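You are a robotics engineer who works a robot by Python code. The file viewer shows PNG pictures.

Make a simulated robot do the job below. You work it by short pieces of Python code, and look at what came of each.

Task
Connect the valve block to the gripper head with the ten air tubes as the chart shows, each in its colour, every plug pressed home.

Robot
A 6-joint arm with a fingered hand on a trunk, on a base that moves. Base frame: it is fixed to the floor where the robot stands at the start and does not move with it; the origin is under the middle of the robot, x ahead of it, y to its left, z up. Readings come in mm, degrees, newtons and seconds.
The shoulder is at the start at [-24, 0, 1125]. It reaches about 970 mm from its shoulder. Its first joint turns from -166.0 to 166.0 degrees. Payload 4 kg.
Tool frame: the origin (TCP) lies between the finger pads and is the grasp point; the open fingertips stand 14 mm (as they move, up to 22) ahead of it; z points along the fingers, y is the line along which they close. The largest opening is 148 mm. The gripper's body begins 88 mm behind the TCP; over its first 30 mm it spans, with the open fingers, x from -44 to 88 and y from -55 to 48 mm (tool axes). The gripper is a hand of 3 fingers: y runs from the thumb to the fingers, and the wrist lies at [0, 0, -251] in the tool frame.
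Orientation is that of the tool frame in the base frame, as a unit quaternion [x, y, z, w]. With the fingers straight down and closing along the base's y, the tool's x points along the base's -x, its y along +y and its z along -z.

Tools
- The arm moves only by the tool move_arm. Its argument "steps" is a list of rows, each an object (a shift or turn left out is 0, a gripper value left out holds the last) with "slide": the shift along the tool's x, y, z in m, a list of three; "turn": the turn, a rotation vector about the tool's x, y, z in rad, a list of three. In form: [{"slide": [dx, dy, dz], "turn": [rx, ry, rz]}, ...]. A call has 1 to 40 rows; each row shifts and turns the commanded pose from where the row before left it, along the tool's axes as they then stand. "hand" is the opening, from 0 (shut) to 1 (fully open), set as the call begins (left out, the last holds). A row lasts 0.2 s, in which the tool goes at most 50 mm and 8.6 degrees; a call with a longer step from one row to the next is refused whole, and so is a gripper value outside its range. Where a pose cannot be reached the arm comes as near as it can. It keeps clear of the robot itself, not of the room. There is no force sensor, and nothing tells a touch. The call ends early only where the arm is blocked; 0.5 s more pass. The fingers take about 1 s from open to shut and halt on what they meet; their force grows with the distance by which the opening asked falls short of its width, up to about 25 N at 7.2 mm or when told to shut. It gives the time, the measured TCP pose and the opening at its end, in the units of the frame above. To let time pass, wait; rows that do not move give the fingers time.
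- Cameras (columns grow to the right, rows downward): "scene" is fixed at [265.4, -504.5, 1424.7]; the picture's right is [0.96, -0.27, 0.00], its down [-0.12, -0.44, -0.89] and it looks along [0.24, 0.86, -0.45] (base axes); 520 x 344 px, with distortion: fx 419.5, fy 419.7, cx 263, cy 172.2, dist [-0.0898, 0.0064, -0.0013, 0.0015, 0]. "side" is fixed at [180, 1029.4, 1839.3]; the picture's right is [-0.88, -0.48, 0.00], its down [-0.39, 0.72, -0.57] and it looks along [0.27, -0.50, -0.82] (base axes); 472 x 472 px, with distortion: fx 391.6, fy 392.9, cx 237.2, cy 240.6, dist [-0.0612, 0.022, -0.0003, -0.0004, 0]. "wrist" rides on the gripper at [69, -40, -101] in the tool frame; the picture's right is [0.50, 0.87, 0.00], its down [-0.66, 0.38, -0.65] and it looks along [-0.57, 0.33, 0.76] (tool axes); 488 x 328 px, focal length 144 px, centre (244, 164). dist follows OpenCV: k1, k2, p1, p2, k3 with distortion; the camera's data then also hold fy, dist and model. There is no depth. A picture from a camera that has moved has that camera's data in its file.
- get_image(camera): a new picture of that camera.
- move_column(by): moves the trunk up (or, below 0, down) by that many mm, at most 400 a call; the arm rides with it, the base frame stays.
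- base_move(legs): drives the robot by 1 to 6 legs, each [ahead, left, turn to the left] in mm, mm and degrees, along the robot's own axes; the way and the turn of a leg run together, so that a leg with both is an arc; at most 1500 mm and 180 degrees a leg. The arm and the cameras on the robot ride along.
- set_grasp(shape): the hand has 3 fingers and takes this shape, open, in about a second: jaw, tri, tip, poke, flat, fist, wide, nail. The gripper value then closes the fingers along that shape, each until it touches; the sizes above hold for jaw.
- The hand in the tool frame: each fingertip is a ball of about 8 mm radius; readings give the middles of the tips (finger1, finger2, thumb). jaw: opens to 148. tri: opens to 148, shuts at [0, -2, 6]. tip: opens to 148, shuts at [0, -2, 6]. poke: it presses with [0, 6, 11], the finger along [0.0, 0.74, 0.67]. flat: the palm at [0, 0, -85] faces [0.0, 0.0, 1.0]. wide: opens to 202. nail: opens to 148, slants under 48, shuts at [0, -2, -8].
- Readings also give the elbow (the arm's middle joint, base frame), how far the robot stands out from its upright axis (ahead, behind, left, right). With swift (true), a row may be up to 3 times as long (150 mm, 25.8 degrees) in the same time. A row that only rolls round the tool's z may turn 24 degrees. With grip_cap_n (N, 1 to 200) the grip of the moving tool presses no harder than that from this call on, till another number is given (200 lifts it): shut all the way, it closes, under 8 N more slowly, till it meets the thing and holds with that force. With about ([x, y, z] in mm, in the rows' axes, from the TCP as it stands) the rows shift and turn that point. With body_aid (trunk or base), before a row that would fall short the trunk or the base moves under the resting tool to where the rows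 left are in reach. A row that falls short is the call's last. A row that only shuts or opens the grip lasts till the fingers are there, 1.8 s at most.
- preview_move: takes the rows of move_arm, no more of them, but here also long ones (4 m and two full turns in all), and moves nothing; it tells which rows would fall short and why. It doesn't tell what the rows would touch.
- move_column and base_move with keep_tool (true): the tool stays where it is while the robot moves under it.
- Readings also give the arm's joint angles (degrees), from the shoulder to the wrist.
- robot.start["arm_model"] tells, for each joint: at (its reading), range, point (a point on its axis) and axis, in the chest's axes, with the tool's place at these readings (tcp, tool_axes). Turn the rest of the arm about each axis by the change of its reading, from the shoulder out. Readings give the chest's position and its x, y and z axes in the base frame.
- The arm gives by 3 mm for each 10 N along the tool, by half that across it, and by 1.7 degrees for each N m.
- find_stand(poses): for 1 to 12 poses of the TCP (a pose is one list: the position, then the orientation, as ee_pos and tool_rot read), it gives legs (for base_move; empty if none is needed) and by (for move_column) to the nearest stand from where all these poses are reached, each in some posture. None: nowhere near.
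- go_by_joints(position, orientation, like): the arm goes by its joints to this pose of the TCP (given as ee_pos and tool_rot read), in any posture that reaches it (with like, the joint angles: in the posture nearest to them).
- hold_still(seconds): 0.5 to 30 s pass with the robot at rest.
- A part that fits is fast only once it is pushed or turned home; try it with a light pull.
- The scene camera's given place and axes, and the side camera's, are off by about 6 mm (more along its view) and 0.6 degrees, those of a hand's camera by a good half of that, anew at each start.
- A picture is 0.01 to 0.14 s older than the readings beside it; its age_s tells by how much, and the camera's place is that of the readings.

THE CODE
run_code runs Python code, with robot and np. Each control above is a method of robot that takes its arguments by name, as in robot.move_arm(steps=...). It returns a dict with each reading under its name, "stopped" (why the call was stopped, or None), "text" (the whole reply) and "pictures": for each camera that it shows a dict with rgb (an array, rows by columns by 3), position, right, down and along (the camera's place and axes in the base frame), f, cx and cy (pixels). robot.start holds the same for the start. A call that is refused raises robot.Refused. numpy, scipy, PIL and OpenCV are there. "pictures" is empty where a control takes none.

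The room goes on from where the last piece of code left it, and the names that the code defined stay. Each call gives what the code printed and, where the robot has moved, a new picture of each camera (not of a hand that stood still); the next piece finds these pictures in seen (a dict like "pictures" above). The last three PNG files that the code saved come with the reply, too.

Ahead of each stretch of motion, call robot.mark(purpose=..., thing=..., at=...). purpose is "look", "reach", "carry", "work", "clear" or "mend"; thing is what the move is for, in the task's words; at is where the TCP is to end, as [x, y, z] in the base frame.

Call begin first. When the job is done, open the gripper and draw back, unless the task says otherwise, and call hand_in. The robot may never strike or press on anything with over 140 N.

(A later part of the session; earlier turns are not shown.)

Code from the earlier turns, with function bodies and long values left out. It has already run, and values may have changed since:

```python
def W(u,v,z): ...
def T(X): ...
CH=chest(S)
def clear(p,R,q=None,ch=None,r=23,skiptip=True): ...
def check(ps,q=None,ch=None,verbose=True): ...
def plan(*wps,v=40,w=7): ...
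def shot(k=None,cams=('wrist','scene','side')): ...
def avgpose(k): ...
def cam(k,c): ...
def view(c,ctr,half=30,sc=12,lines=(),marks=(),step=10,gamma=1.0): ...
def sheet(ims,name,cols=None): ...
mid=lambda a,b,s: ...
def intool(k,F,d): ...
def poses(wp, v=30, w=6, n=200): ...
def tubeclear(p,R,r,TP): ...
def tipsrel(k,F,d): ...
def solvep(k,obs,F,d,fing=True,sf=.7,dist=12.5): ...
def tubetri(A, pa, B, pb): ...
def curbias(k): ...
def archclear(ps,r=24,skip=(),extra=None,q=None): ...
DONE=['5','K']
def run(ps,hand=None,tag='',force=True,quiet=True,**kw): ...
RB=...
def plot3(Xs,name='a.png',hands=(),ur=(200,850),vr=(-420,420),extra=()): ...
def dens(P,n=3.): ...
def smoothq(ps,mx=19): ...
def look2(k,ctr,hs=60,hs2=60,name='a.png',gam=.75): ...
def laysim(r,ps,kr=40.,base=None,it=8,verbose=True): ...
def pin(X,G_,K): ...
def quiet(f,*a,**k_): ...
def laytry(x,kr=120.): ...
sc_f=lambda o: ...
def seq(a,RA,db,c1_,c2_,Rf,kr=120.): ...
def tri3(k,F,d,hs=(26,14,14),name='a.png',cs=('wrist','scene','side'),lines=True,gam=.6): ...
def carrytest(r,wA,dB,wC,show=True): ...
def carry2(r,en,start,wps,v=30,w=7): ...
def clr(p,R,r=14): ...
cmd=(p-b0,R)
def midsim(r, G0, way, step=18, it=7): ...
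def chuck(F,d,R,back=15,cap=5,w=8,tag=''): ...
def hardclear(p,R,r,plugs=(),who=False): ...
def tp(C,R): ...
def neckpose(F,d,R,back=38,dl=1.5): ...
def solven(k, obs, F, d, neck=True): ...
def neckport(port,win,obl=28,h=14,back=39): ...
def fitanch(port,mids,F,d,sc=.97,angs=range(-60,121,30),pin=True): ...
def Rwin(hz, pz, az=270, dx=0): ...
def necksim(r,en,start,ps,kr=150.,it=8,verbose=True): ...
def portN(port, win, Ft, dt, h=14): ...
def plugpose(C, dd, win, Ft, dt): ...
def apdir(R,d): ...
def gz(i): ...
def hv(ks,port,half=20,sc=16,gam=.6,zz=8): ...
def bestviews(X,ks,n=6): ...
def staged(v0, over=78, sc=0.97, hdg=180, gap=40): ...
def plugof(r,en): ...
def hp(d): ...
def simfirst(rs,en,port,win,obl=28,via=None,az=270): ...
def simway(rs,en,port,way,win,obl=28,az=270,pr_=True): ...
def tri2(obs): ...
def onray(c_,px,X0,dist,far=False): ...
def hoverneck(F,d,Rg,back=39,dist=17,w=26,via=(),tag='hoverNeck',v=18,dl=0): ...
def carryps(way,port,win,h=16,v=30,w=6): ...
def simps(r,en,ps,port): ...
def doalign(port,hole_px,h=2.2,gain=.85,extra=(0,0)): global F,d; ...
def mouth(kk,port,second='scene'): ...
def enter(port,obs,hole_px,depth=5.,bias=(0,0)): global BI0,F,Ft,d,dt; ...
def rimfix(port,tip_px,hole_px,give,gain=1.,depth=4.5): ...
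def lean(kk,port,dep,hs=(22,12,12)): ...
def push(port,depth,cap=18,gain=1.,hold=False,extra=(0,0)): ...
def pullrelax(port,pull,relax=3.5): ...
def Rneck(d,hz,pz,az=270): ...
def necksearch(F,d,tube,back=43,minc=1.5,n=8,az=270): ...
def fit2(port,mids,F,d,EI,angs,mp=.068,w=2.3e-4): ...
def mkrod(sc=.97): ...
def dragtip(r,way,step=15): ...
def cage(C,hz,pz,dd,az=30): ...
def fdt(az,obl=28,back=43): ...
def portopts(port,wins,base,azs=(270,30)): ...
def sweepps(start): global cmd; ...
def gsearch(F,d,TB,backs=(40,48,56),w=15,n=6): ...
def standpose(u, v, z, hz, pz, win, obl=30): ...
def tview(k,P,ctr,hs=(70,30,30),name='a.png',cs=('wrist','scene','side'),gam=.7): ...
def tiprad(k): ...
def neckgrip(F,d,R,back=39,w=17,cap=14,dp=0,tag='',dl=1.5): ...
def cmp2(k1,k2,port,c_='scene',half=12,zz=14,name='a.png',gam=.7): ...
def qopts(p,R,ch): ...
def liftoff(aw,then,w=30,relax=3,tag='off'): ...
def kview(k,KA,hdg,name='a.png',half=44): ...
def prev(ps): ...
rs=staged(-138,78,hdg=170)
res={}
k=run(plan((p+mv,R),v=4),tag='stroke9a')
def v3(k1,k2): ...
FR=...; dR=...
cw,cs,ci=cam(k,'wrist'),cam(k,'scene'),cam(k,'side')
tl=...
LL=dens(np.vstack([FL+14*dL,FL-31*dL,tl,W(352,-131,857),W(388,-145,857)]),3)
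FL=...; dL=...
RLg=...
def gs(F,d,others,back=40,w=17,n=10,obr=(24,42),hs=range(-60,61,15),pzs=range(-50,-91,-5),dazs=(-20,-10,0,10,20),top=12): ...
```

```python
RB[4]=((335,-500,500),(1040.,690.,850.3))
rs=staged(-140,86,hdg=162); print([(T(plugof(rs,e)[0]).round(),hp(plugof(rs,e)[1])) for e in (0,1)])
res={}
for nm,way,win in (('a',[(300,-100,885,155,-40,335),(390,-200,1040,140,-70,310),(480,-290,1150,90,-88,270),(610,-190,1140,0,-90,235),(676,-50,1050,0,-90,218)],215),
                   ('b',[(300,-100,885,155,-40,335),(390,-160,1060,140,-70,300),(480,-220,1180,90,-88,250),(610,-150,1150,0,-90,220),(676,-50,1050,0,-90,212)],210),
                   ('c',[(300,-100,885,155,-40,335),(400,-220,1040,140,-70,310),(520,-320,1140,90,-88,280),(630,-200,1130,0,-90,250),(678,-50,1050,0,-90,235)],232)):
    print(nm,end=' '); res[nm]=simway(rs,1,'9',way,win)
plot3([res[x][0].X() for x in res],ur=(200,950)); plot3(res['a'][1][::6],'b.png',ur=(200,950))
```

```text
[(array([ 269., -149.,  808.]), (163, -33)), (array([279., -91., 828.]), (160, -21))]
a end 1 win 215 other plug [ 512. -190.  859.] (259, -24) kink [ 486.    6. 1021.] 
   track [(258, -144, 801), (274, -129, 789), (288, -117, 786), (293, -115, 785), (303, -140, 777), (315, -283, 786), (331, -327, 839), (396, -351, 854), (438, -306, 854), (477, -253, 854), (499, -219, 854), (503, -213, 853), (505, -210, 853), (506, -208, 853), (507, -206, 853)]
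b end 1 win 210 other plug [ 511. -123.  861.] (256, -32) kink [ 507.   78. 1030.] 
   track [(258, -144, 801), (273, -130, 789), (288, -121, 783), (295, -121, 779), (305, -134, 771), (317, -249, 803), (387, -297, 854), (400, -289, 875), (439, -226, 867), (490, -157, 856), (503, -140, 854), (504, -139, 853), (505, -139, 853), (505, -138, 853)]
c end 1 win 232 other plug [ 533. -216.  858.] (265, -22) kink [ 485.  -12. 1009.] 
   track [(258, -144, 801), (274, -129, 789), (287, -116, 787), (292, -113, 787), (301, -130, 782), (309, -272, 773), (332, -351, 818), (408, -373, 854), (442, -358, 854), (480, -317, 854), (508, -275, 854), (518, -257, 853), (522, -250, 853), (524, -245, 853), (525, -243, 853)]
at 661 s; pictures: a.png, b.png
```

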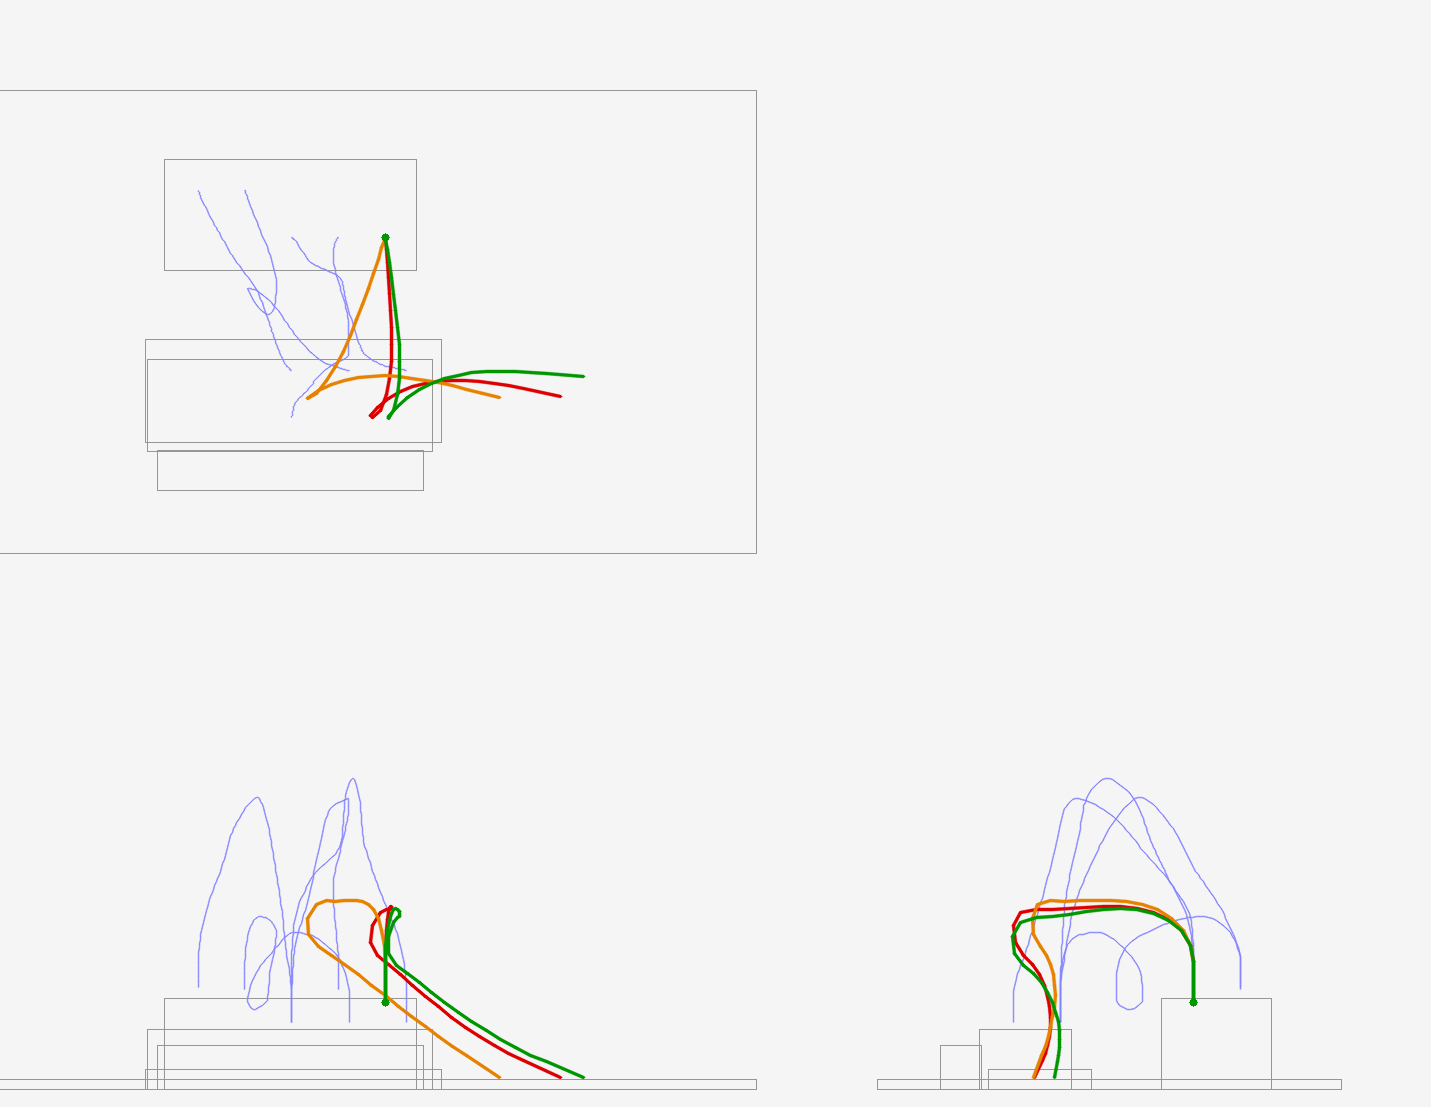

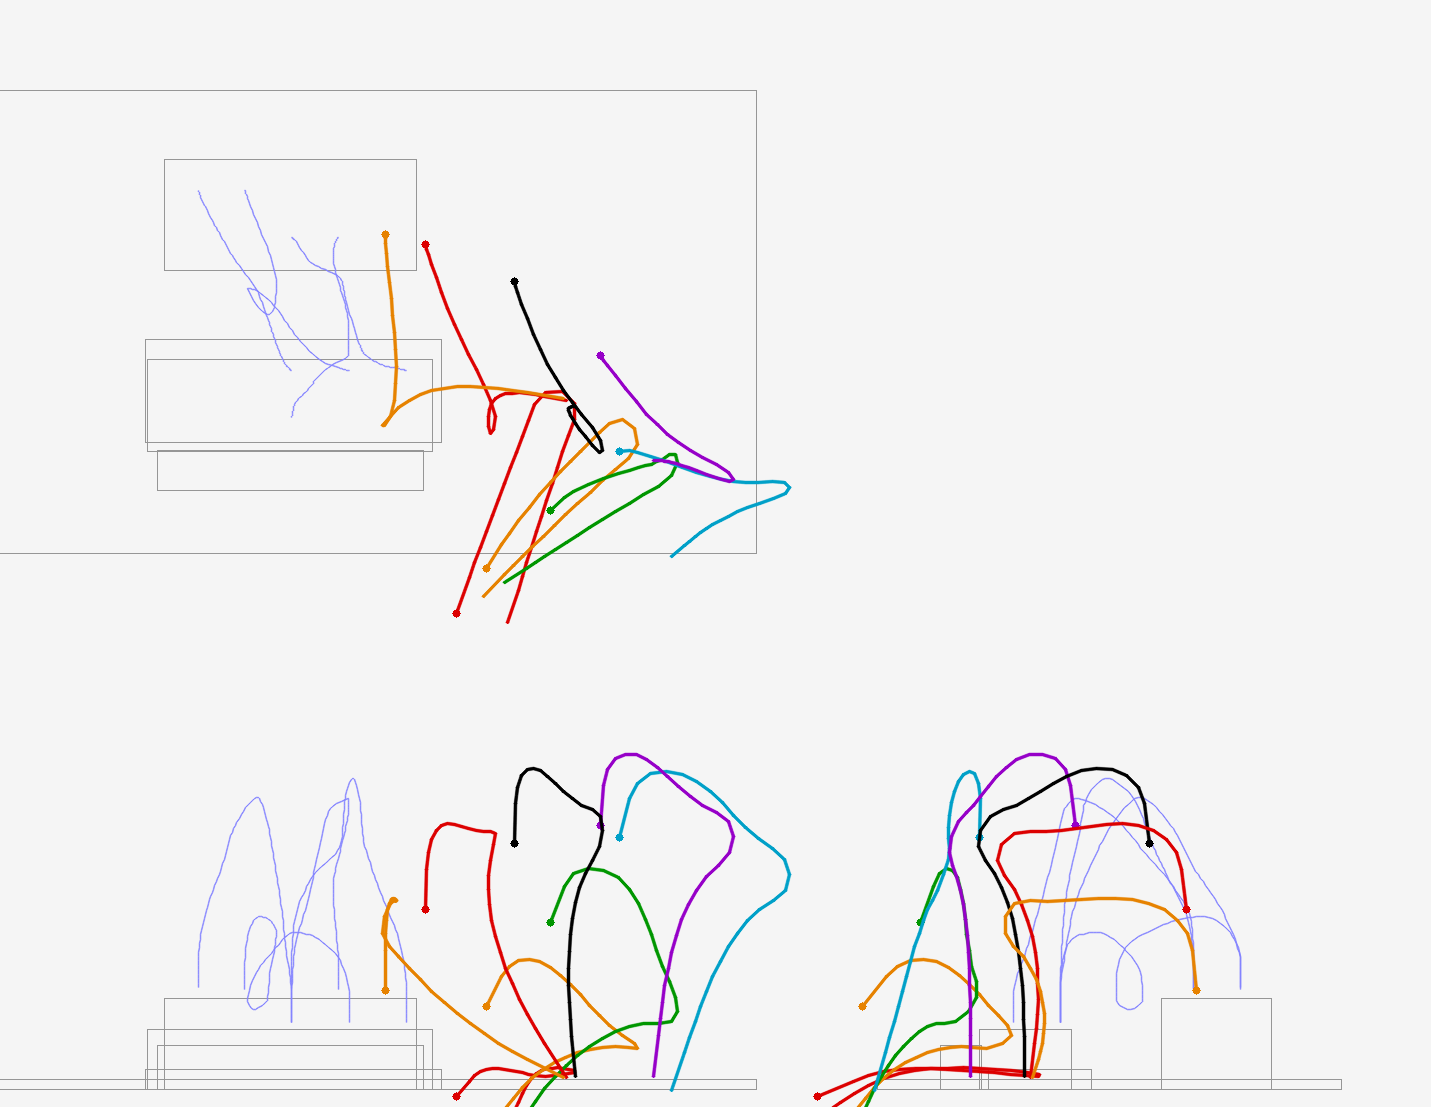

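```python
F,d=FL,dL; Rg=Rneck(d,146,-69,283); pg,_=neckpose(F,d,Rg,back=40,dl=1); print(hardclear(pg,Rg,16.5,DONE,True),tubeclear(pg,Rg,16.5,RLg),np.degrees(np.arccos(d@Rg[:,2])),qopts(pg,Rg,CH))
robot.mark(purpose='mend',thing='first plug of the blue tube for 9-D',at=list(map(float,pg)))
p,R=cmd; BI=curbias(k); ad=apdir(Rg,d)
ps=smoothq(poses([(p+W(3,0,28),mid(R,Rg,.3)),(pg+ad*36-BI,Rg),(pg+ad*16-BI,Rg)],v=16,w=5)); check(ps); prev(ps)
print([round(float(tubeclear(p_+BI,R_,7 if i<3 else 19,LL))) for i,(p_,R_) in enumerate(ps)])
run(ps[:3],tag='up9'); k=run(ps[3:],hand=22/148,tag='hoverNeck9b')
print(T(curbias(k)).round(1)); tri3(k,F,d,hs=(32,20,16))
```

```text
(5.1, 'table', 'f0.7') 7.954546051350366 39.620441335316585 [[44, 29, 134, 3, 32, -39]]
rows 9 ik True margin 12 maxdq 5 min|j5| 35 clear 17 table:fing q [ 45.  26. 135.   2.  35. -39.]
preview: every row is in reach | fingertips at the last pose, as now bent (base frame): [[309.0, 67.0, 856.0], [313.0, 57.0, 854.0], [303.0, 58.0, 859.0]]
[6, 19, 24, 16, 19, 20, 12, 6, 3]
t=662.6 stop: None TCP(uvz) [ 315.46 -151.    883.5 ] err(uvz) [ 8.33 -0.59 -4.51] rot [-0.16  0.09 -0.07] w 0.0 [[6.9, 3.7, 7.7], [-7.2, 5.1, 7.7], [0.8, -7.5, 8.2]] q [ 43.  29. 124.  -9.  46. -28.]
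t=664.3 stop: None TCP(uvz) [ 300.93 -100.88  863.  ] err(uvz) [ 7.11 -0.89 -4.56] rot [0.23 0.3  0.05] w 21.8 [[17.3, 10.1, 5.6], [-16.7, 9.9, 6.6], [0.3, -19.6, 6.4]] q [ 44.  27. 134.   2.  35. -39.]
[ 6.7 -1.2 -4.3]
wrist {'tip': (221.1, 106.2), 'front': (226.5, 115.7), 'rear': (236.8, 133.6), 'end': (239.9, 139.1)}
scene {'tip': (180.2, 339.1), 'front': (186.4, 334.7), 'rear': (197.2, 327.2), 'end': (200.3, 325.0)}
side {'tip': (350.1, 195.7), 'front': (347.2, 193.2), 'rear': (342.1, 189.0), 'end': (340.6, 187.8)}
at 664 s; pictures: scene, wrist, side, a.png
```

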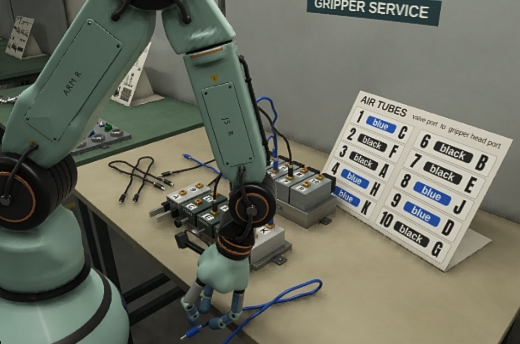

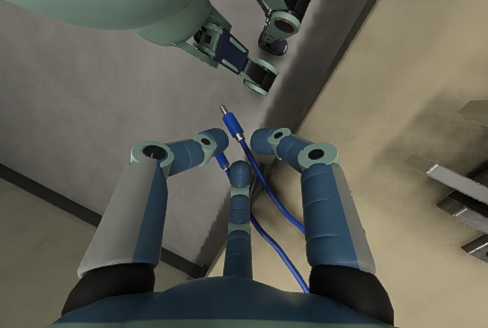

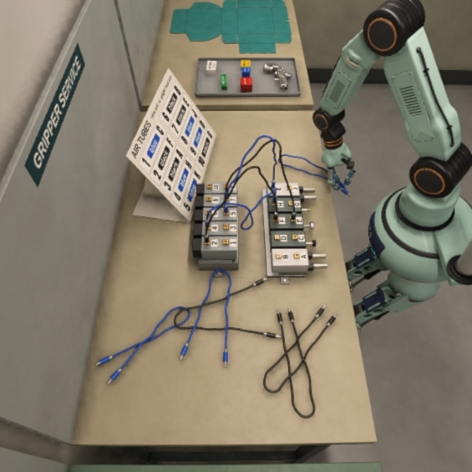

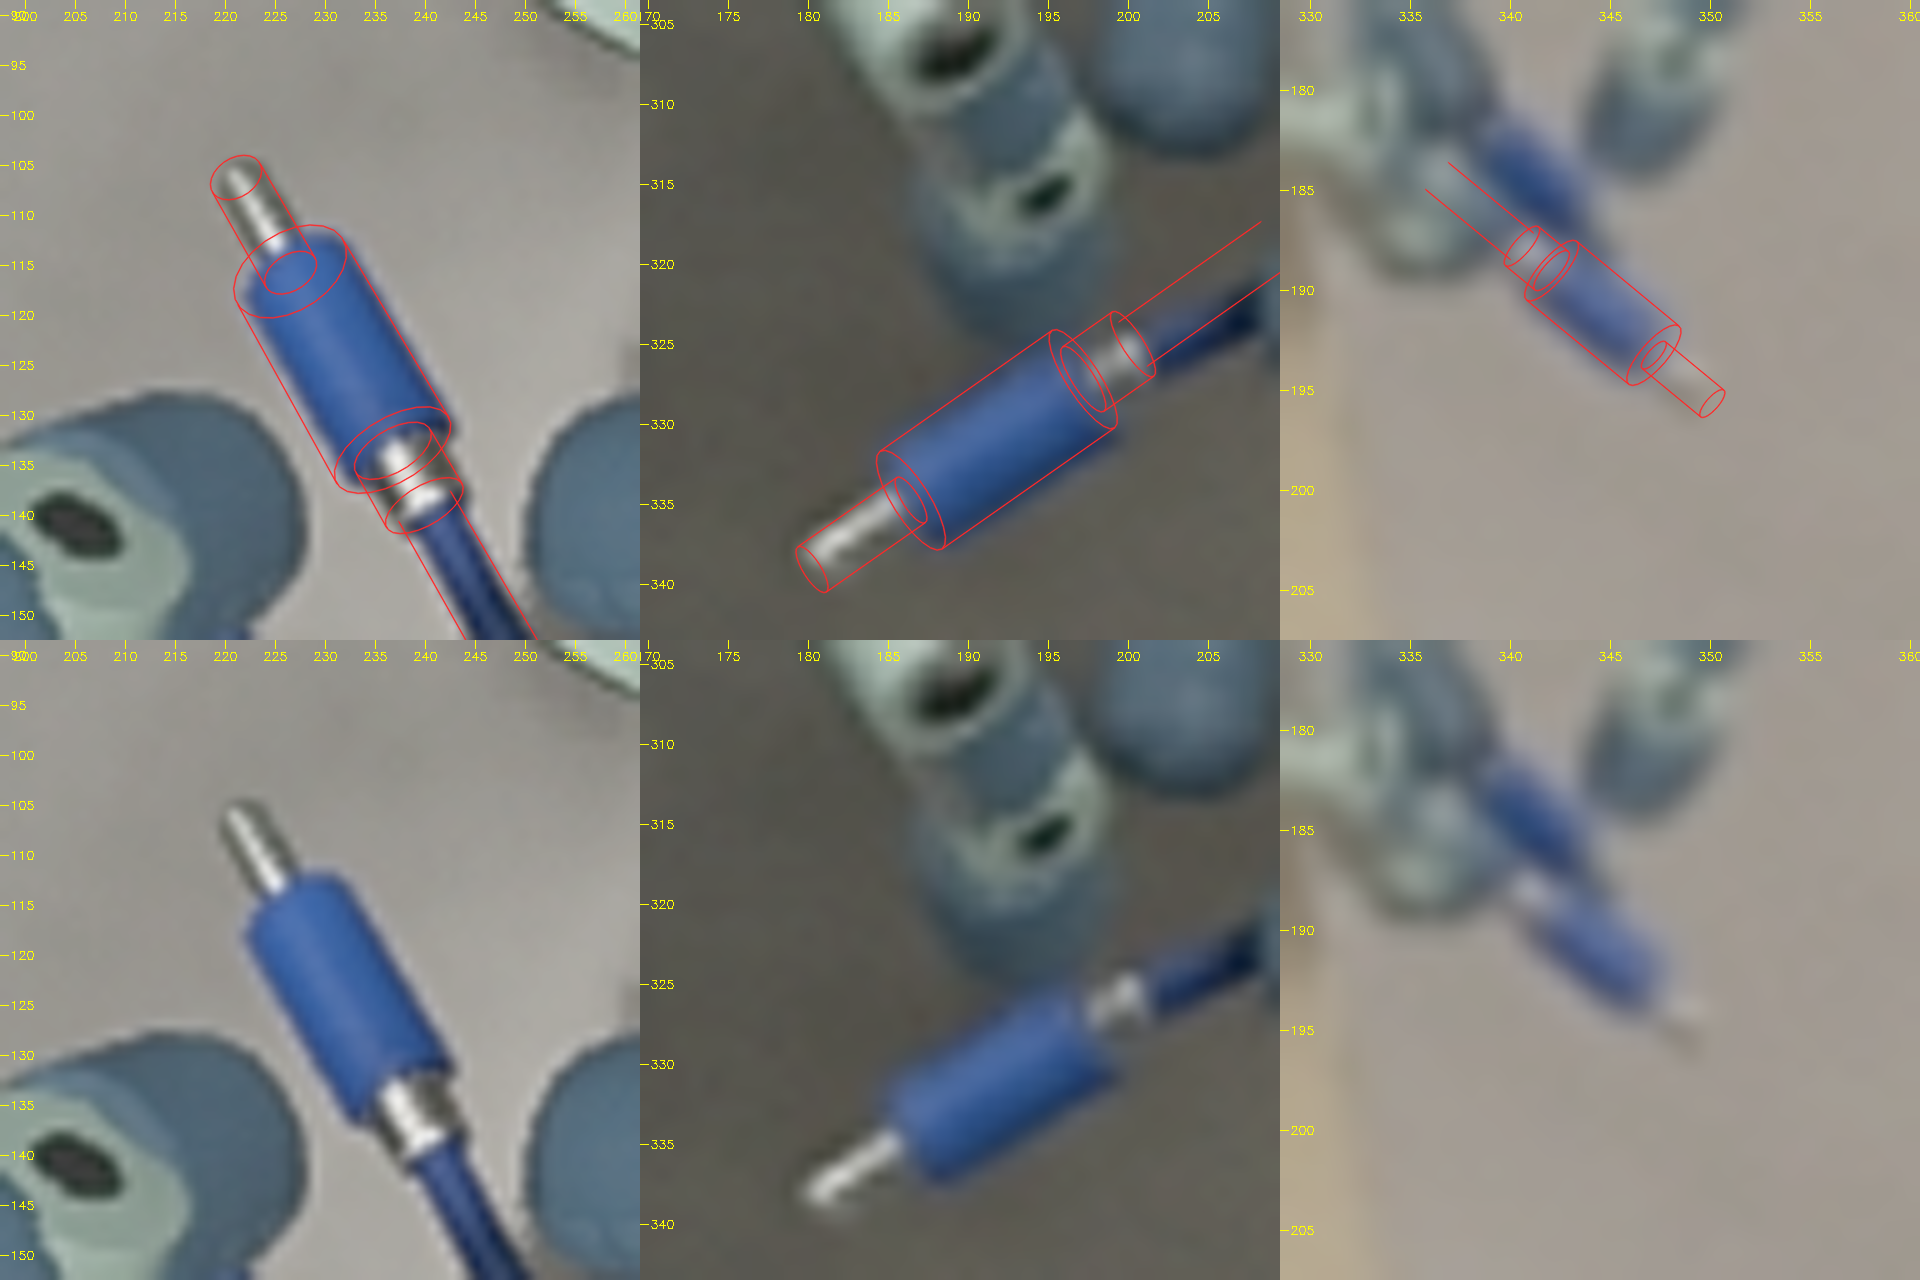

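```python
BI=curbias(k)
def bestoff(F,d,R,TP,back=40,w=19,dl=1):
    p,_=neckpose(F,d,R,back=back,dl=dl); w_=d-(d@R[:,2])*R[:,2]; w_/=np.linalg.norm(w_); s_=np.cross(R[:,2],w_); o=[]
    for t in np.arange(-4,4.1,.5):
        q=p+s_*t; c=min(float(tubeclear(q+(cmd[0]+BI-q)*a,R,8+w/2,TP)) for a in (0,.25,.5,.75)); o.append((round(c,1),t))
    print(o); t=max(o,key=lambda x:(x[0],-abs(x[1])))[1]; return p+s_*t
pg=bestoff(F,d,Rg,LL[15:],w=20); print(hardclear(pg,Rg,18,DONE,True),tubeclear(pg,Rg,18,RLg))
k=run(plan((pg-BI,Rg),v=6),hand=19/148,tag='ontoNeck9b'); tipsrel(k,F,d); tri3(k,F,d,hs=(32,20,16))
```

```text
[(0.9, np.float64(-4.0)), (0.6, np.float64(-3.5)), (0.4, np.float64(-3.0)), (0.1, np.float64(-2.5)), (-0.1, np.float64(-2.0)), (-0.3, np.float64(-1.5)), (-0.6, np.float64(-1.0)), (-0.9, np.float64(-0.5)), (-1.2, np.float64(0.0)), (-1.6, np.float64(0.5)), (-2.0, np.float64(1.0)), (-2.3, np.float64(1.5)), (-2.7, np.float64(2.0)), (-3.1, np.float64(2.5)), (-3.5, np.float64(3.0)), (-3.8, np.float64(3.5)), (-4.2, np.float64(4.0))]
(5.3, 'table', 'f0.7') 5.261758117835377
t=665.7 stop: None TCP(uvz) [ 299.12 -102.27  847.  ] err(uvz) [ 7.64  0.24 -4.54] rot [0.18 0.12 0.11] w 18.1 [[14.1, 8.4, 6.1], [-14.3, 9.2, 5.9], [-0.2, -16.8, 6.3]] q [ 45.  29. 133.   2.  33. -39.]
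tips: dist to axis [12.9 17.2 15. ] along [-42.4 -47.1 -28.7]
wrist {'tip': (217.7, 105.7), 'front': (223.7, 116.3), 'rear': (235.0, 136.3), 'end': (238.5, 142.5)}
scene {'tip': (180.2, 339.1), 'front': (186.4, 334.7), 'rear': (197.2, 327.2), 'end': (200.3, 325.0)}
side {'tip': (350.1, 195.7), 'front': (347.2, 193.2), 'rear': (342.1, 189.0), 'end': (340.6, 187.8)}
at 666 s; pictures: scene, wrist, side, a.png
```

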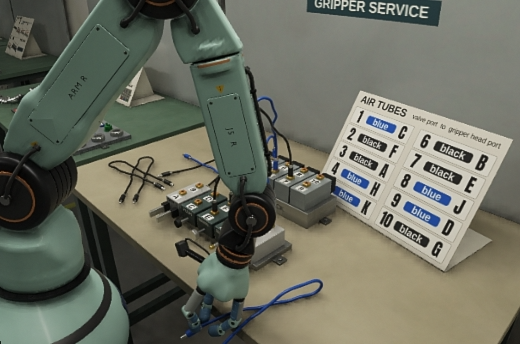

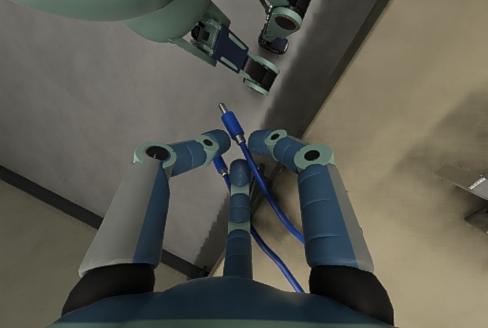

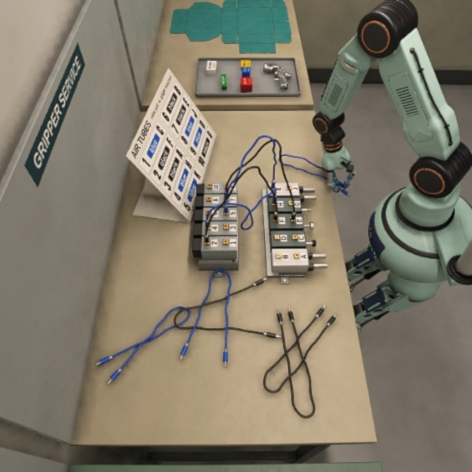

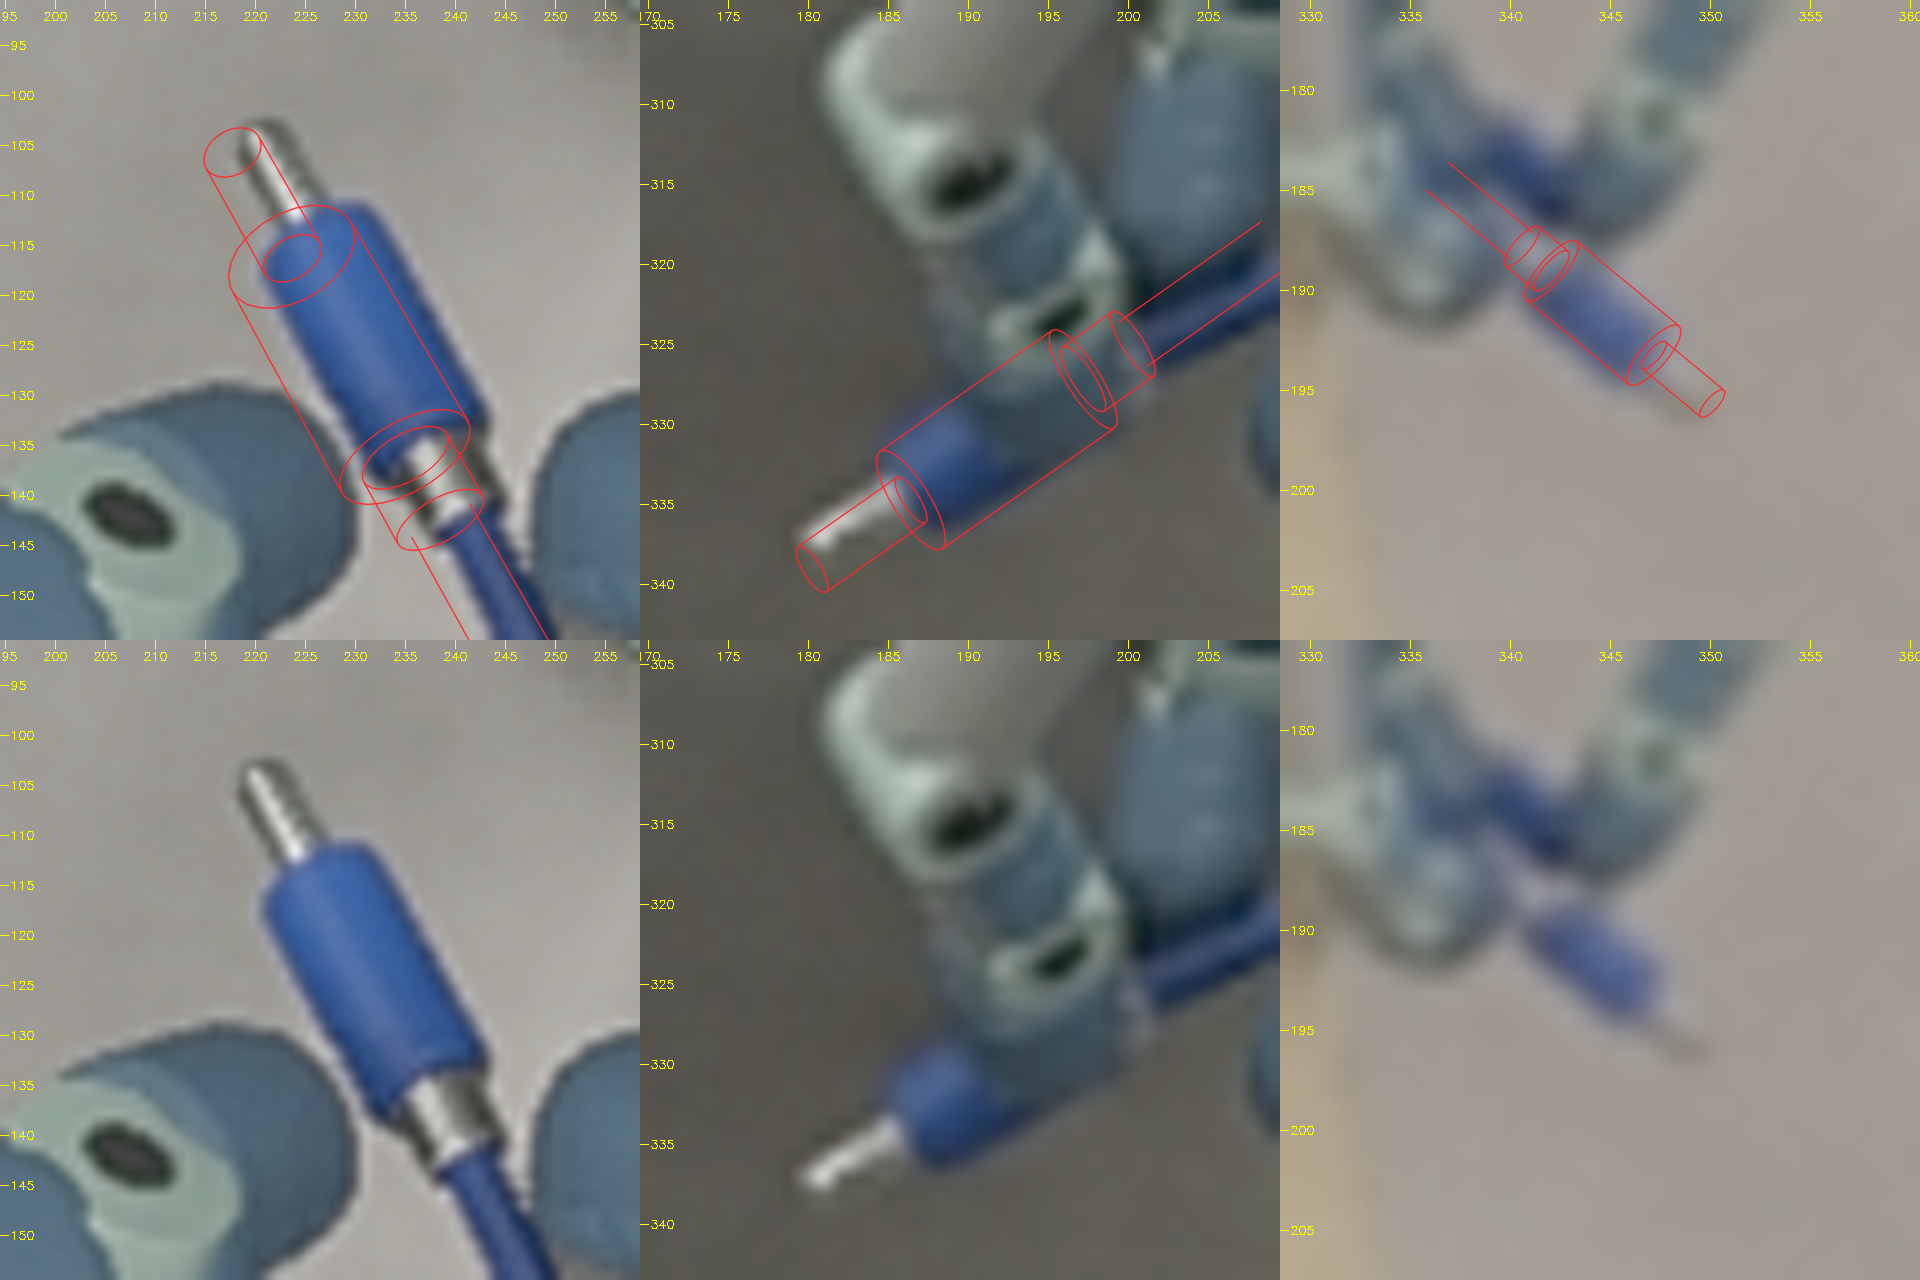

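```python
p,R=cmd
k=run([(p-3*d,R)]*2,hand=0,tag='shutNeck9b',grip_cap_n=14); tipsrel(k,F,d); print(tiprad(k)); tri3(k,F,d,hs=(32,20,16))
```

```text
t=666.5 stop: None TCP(uvz) [ 300.06 -103.25  849.3 ] err(uvz) [ 6.21  0.35 -3.73] rot [0.18 0.12 0.11] w 0.0 [[9.6, 4.0, 8.5], [-10.1, 4.7, 8.6], [0.4, -7.2, 6.7]] q [ 44.  29. 133.   2.  33. -39.]
tips: dist to axis [ 7.2 13.3  7.7] along [-40.9 -44.1 -36.7]
(np.float64(9.667774443124737), [np.float64(19.7), np.float64(16.0), np.float64(14.6)], array([-0. ,  0.5,  7.9]))
wrist {'tip': (217.2, 104.0), 'front': (223.1, 114.4), 'rear': (234.3, 134.2), 'end': (237.7, 140.3)}
scene {'tip': (180.2, 339.1), 'front': (186.4, 334.7), 'rear': (197.2, 327.2), 'end': (200.3, 325.0)}
side {'tip': (350.1, 195.7), 'front': (347.2, 193.2), 'rear': (342.1, 189.0), 'end': (340.6, 187.8)}
at 667 s; pictures: scene, wrist, side, a.png
```

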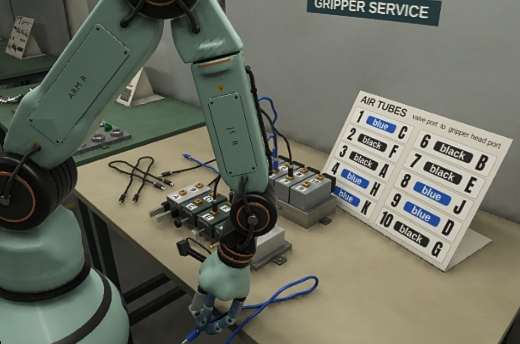

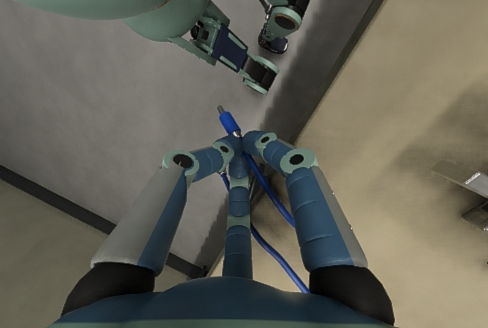

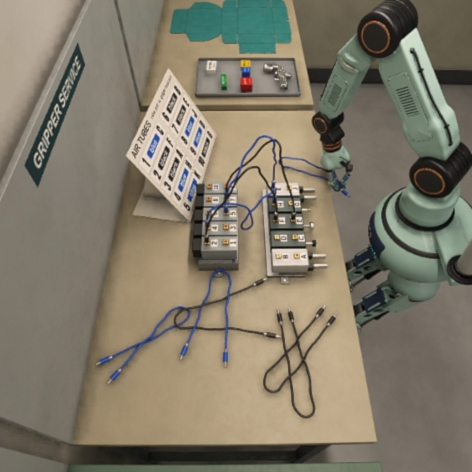

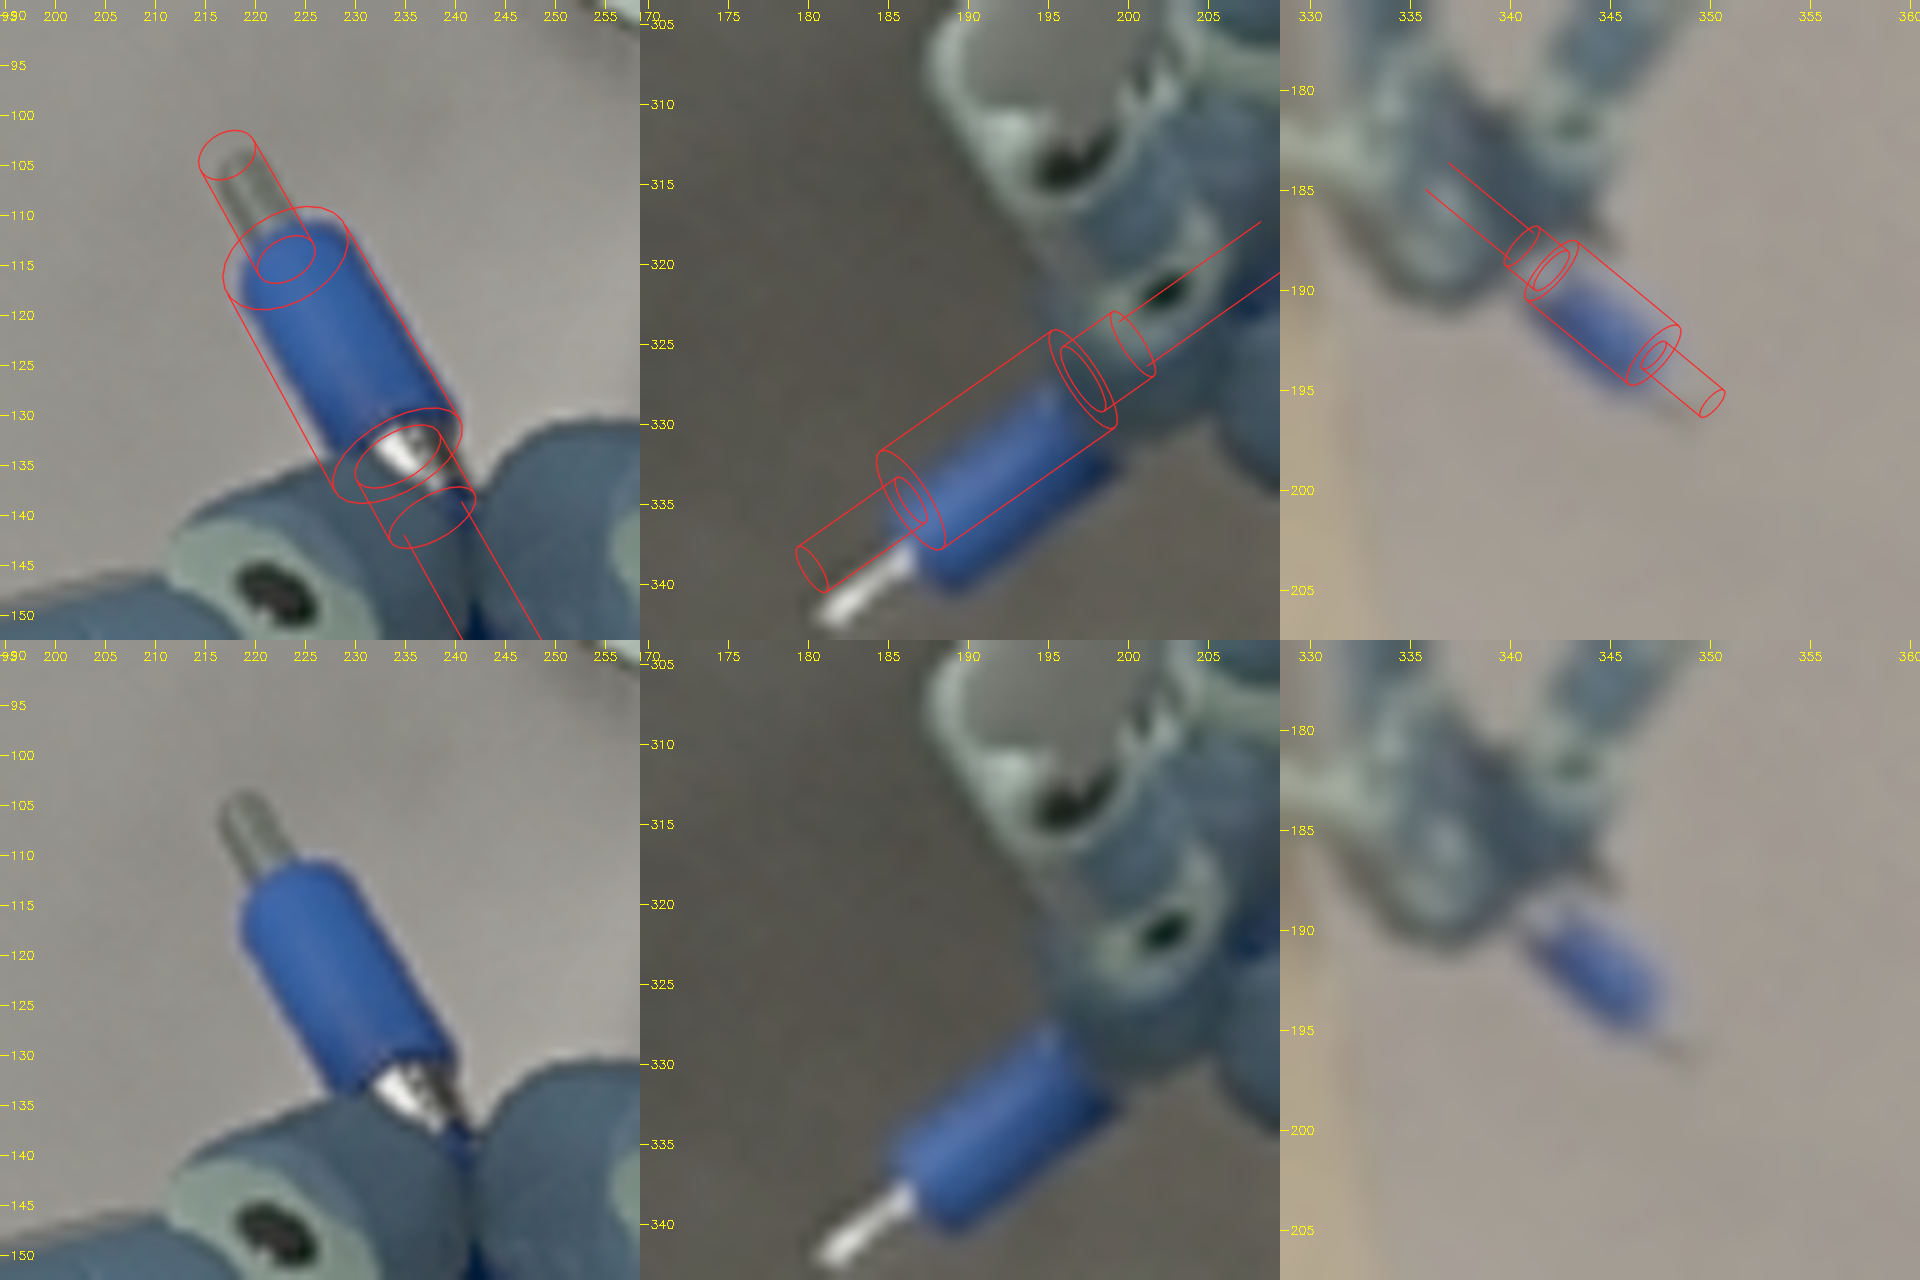

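```python
shot(k); Ft,dt=fdt(275,32,43)
way=[(298,-108,880,155,-42,335),(390,-185,1045,140,-70,308),(480,-260,1160,90,-88,265),(610,-175,1140,0,-90,232),(676,-50,1050,0,-90,218)]
ps=carryps(way,'9',215,h=20,v=30,w=6.5); check(ps); prev(ps); print([round(hardclear(p_+BI,R_,9,DONE)) for p_,R_ in ps]); print(archclear(ps,9)); print([round(clear(p_+BI,R_,r=9)[0]) for p_,R_ in ps]); print([T(p_+BI).round().astype(int).tolist() for p_,R_ in ps])
robot.mark(purpose='carry',thing='first plug of the blue tube to port 9',at=list(map(float,ps[-1][0]+BI)))
k=run(ps[:7],tag='carry9a'); print(tiprad(k))
p_,R_=avgpose(k); F=p_+R_@Ft; d=R_@dt
tri3(k,F,d,hs=(32,24,16))
```

```text
rows 33 ik True margin 12 maxdq 9 min|j5| 34 clear 21 table:fing q [  2.  47.  53. -19.  99. 139.]
preview: every row is in reach | fingertips at the last pose, as now bent (base frame): [[607.0, 322.0, 1028.0], [596.0, 329.0, 1027.0], [603.0, 332.0, 1024.0]]
[13, 25, 49, 74, 100, 126, 152, 173, 195, 218, 241, 263, 283, 296, 304, 310, 313, 308, 300, 291, 284, 275, 262, 247, 224, 201, 178, 153, 128, 100, 72, 56, 49]
[175, 174, 169, 163, 162, 164, 169, 171, 170, 164, 159, 158, 161, 167, 174, 183, 190, 193, 193, 187, 171, 158, 145, 132, 117, 103, 84, 65, 47, 30, 18, 13, 9]
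[18, 45, 60, 80, 104, 129, 153, 178, 204, 227, 245, 263, 281, 297, 311, 323, 330, 329, 316, 287, 260, 236, 214, 196, 178, 161, 146, 131, 118, 105, 92, 84, 81]
[[306, -108, 862], [317, -114, 888], [328, -122, 914], [339, -130, 940], [349, -140, 966], [358, -149, 992], [368, -160, 1017], [378, -171, 1043], [389, -182, 1067], [401, -193, 1091], [412, -205, 1115], [422, -216, 1136], [431, -227, 1155], [440, -237, 1173], [450, -246, 1188], [461, -253, 1200], [474, -258, 1208], [492, -257, 1208], [514, -248, 1207], [539, -233, 1204], [563, -217, 1200], [585, -199, 1196], [606, -179, 1191], [624, -157, 1182], [639, -135, 1170], [651, -113, 1156], [661, -92, 1139], [671, -70, 1121], [678, -50, 1101], [683, -33, 1079], [687, -18, 1054], [689, -9, 1038], [689, -6, 1032]]
t=672.5 stop: None TCP(uvz) [ 367.94 -159.24 1017.  ] err(uvz) [ 6.74 -0.61 -4.58] rot [ 0.26 -0.07  0.01] w 0.0 [[6.9, 5.1, 8.4], [-7.0, 3.4, 7.4], [1.5, -2.7, 7.1]] q [ 46.   2. 129.   2.  44. -14.]
(np.float64(6.533763212956401), [np.float64(14.0), np.float64(10.5), np.float64(9.6)], array([0.5, 1.9, 7.6]))
wrist {'tip': (217.0, 110.7), 'front': (221.9, 119.4), 'rear': (231.4, 136.5), 'end': (234.4, 141.9)}
scene {'tip': (235.5, 271.3), 'front': (239.7, 265.1), 'rear': (247.3, 254.3), 'end': (249.5, 251.2)}
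side {'tip': (331.3, 150.9), 'front': (329.9, 147.3), 'rear': (327.4, 140.9), 'end': (326.6, 139.1)}
at 673 s; pictures: scene, wrist, side, a.png
```

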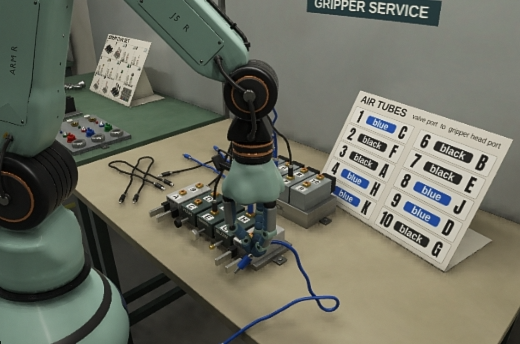

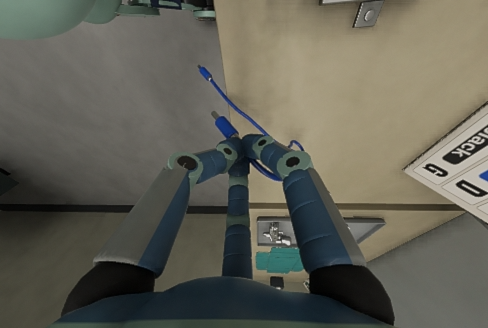

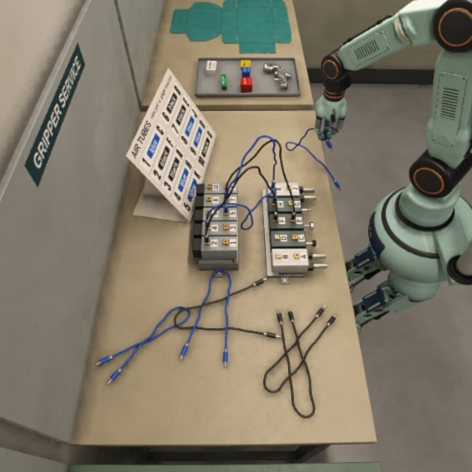

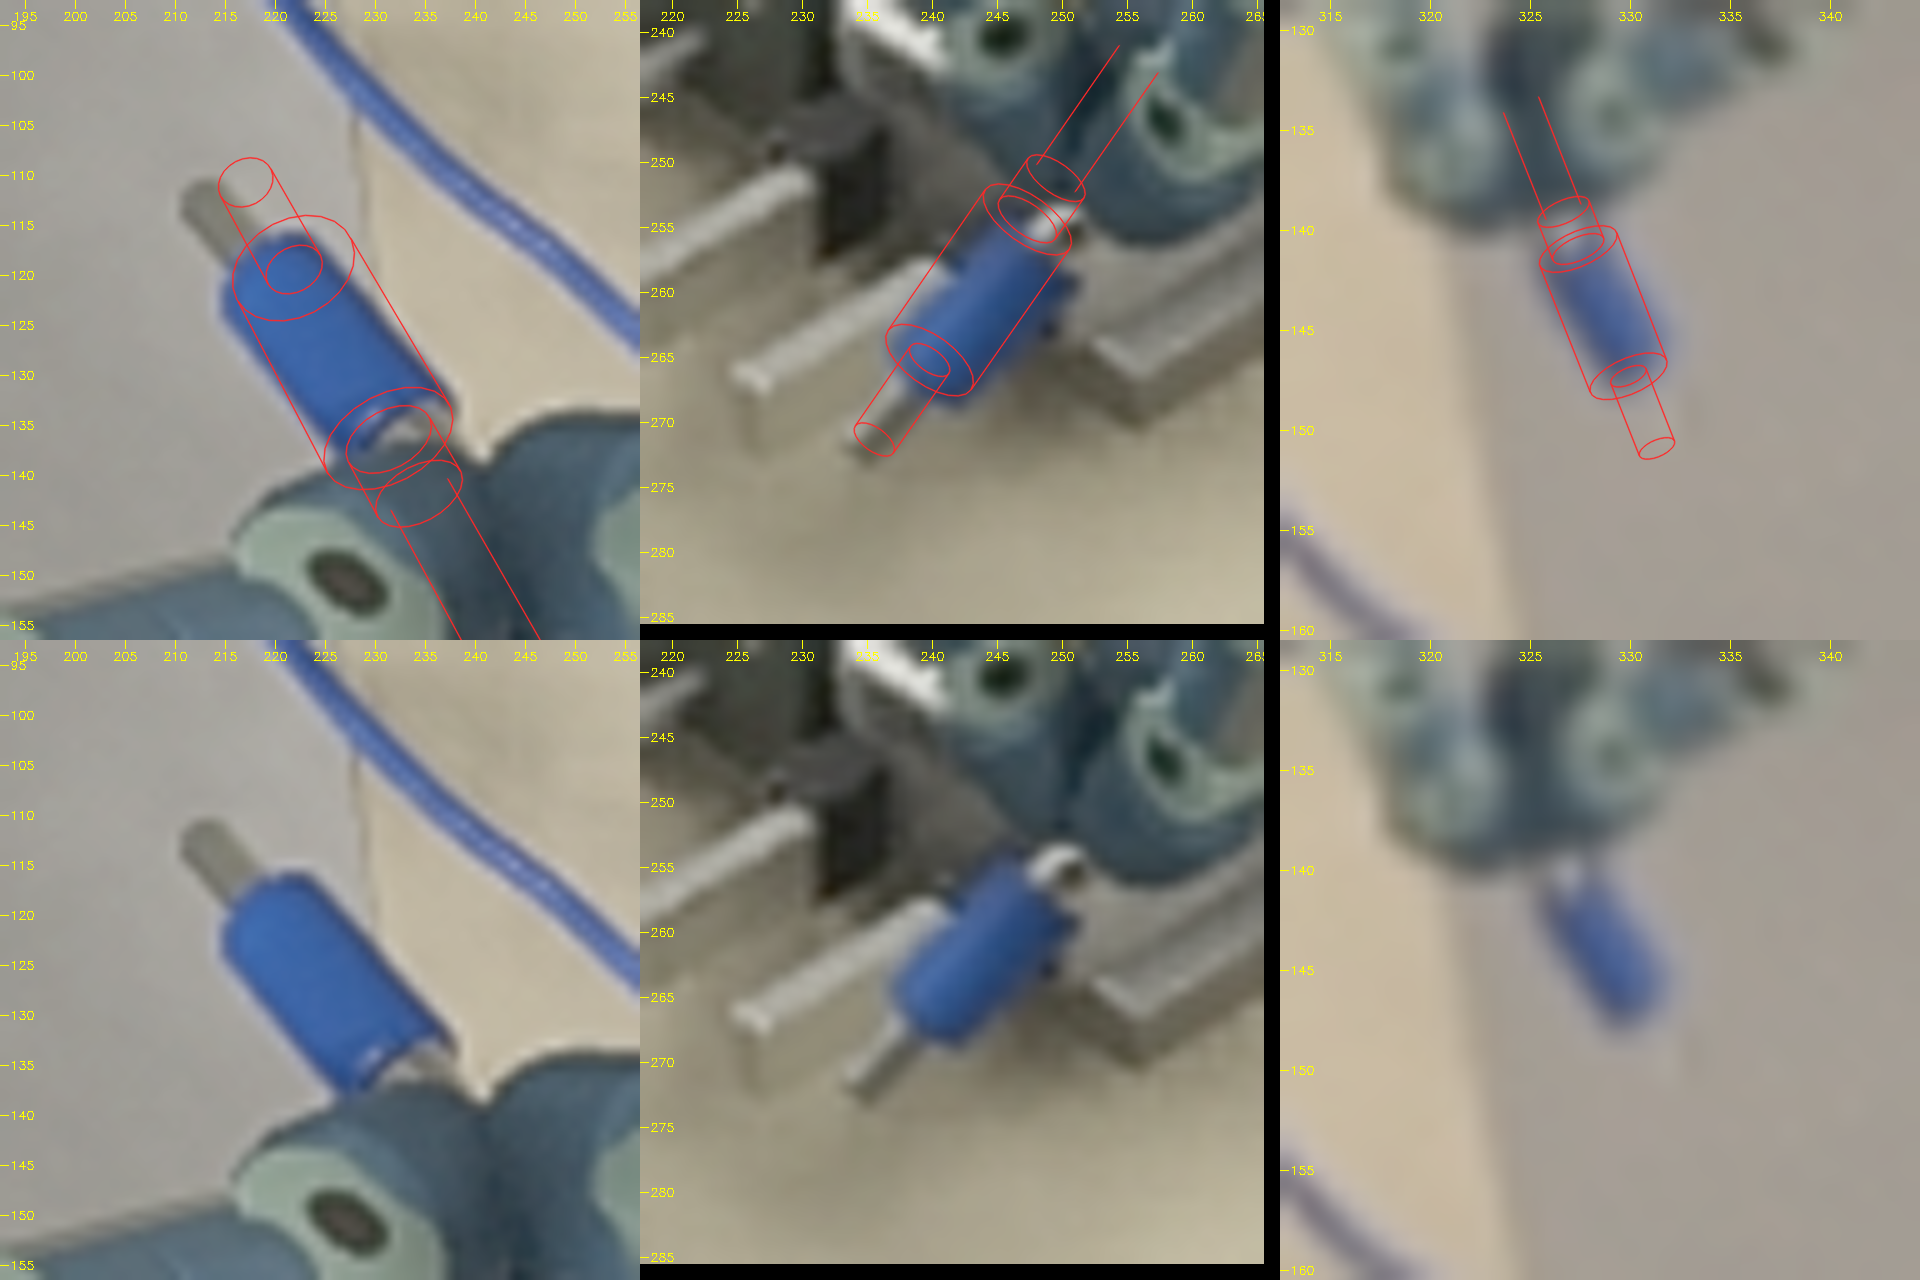

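```python
F,d=solven(k,[('wrist','tip',(213.2,113)),('wrist','front',(220,121)),('wrist','rear',(232,135.3)),('scene','tip',(234.2,272.6)),('scene','front',(239.8,266.2)),('scene','rear',(248,257)),('side','front',(330.3,147),.6),('side','rear',(327.3,141),.6)],F,d,neck=False)
Ft,dt=intool(k,F,d); print([ (Ft-s*dt).round(1) for s in (31.3,40,45,50)])
sheet([view(cam(kk,'wrist'),(248,155),40,12,gamma=.6,step=10) for kk in (k-1,k)],'a.png',2)
sheet([view(cam(k,'scene'),(260,245),32,15,gamma=.6,step=10),view(cam(k,'side'),(322,138),24,20,gamma=.6,step=10)],'b.png',2)
```

```text
res [ 0.2 -1.  -0.3 -0.7  0.8  2.1  0.   1.  -1.6  2.1  0.9 -2.7  0.4  0.3 -0.5  0.4 -0.   0.   0. ] back 44.7
in tool F [ -0.83 -23.85  44.23] d [-0.03 -0.63  0.77] a' 51 az -92
[array([-0. , -4. , 20.1]), array([ 0.2,  1.5, 13.3]), array([0.3, 4.7, 9.5]), array([0.4, 7.9, 5.6])]
at 673 s; pictures: a.png, b.png
```

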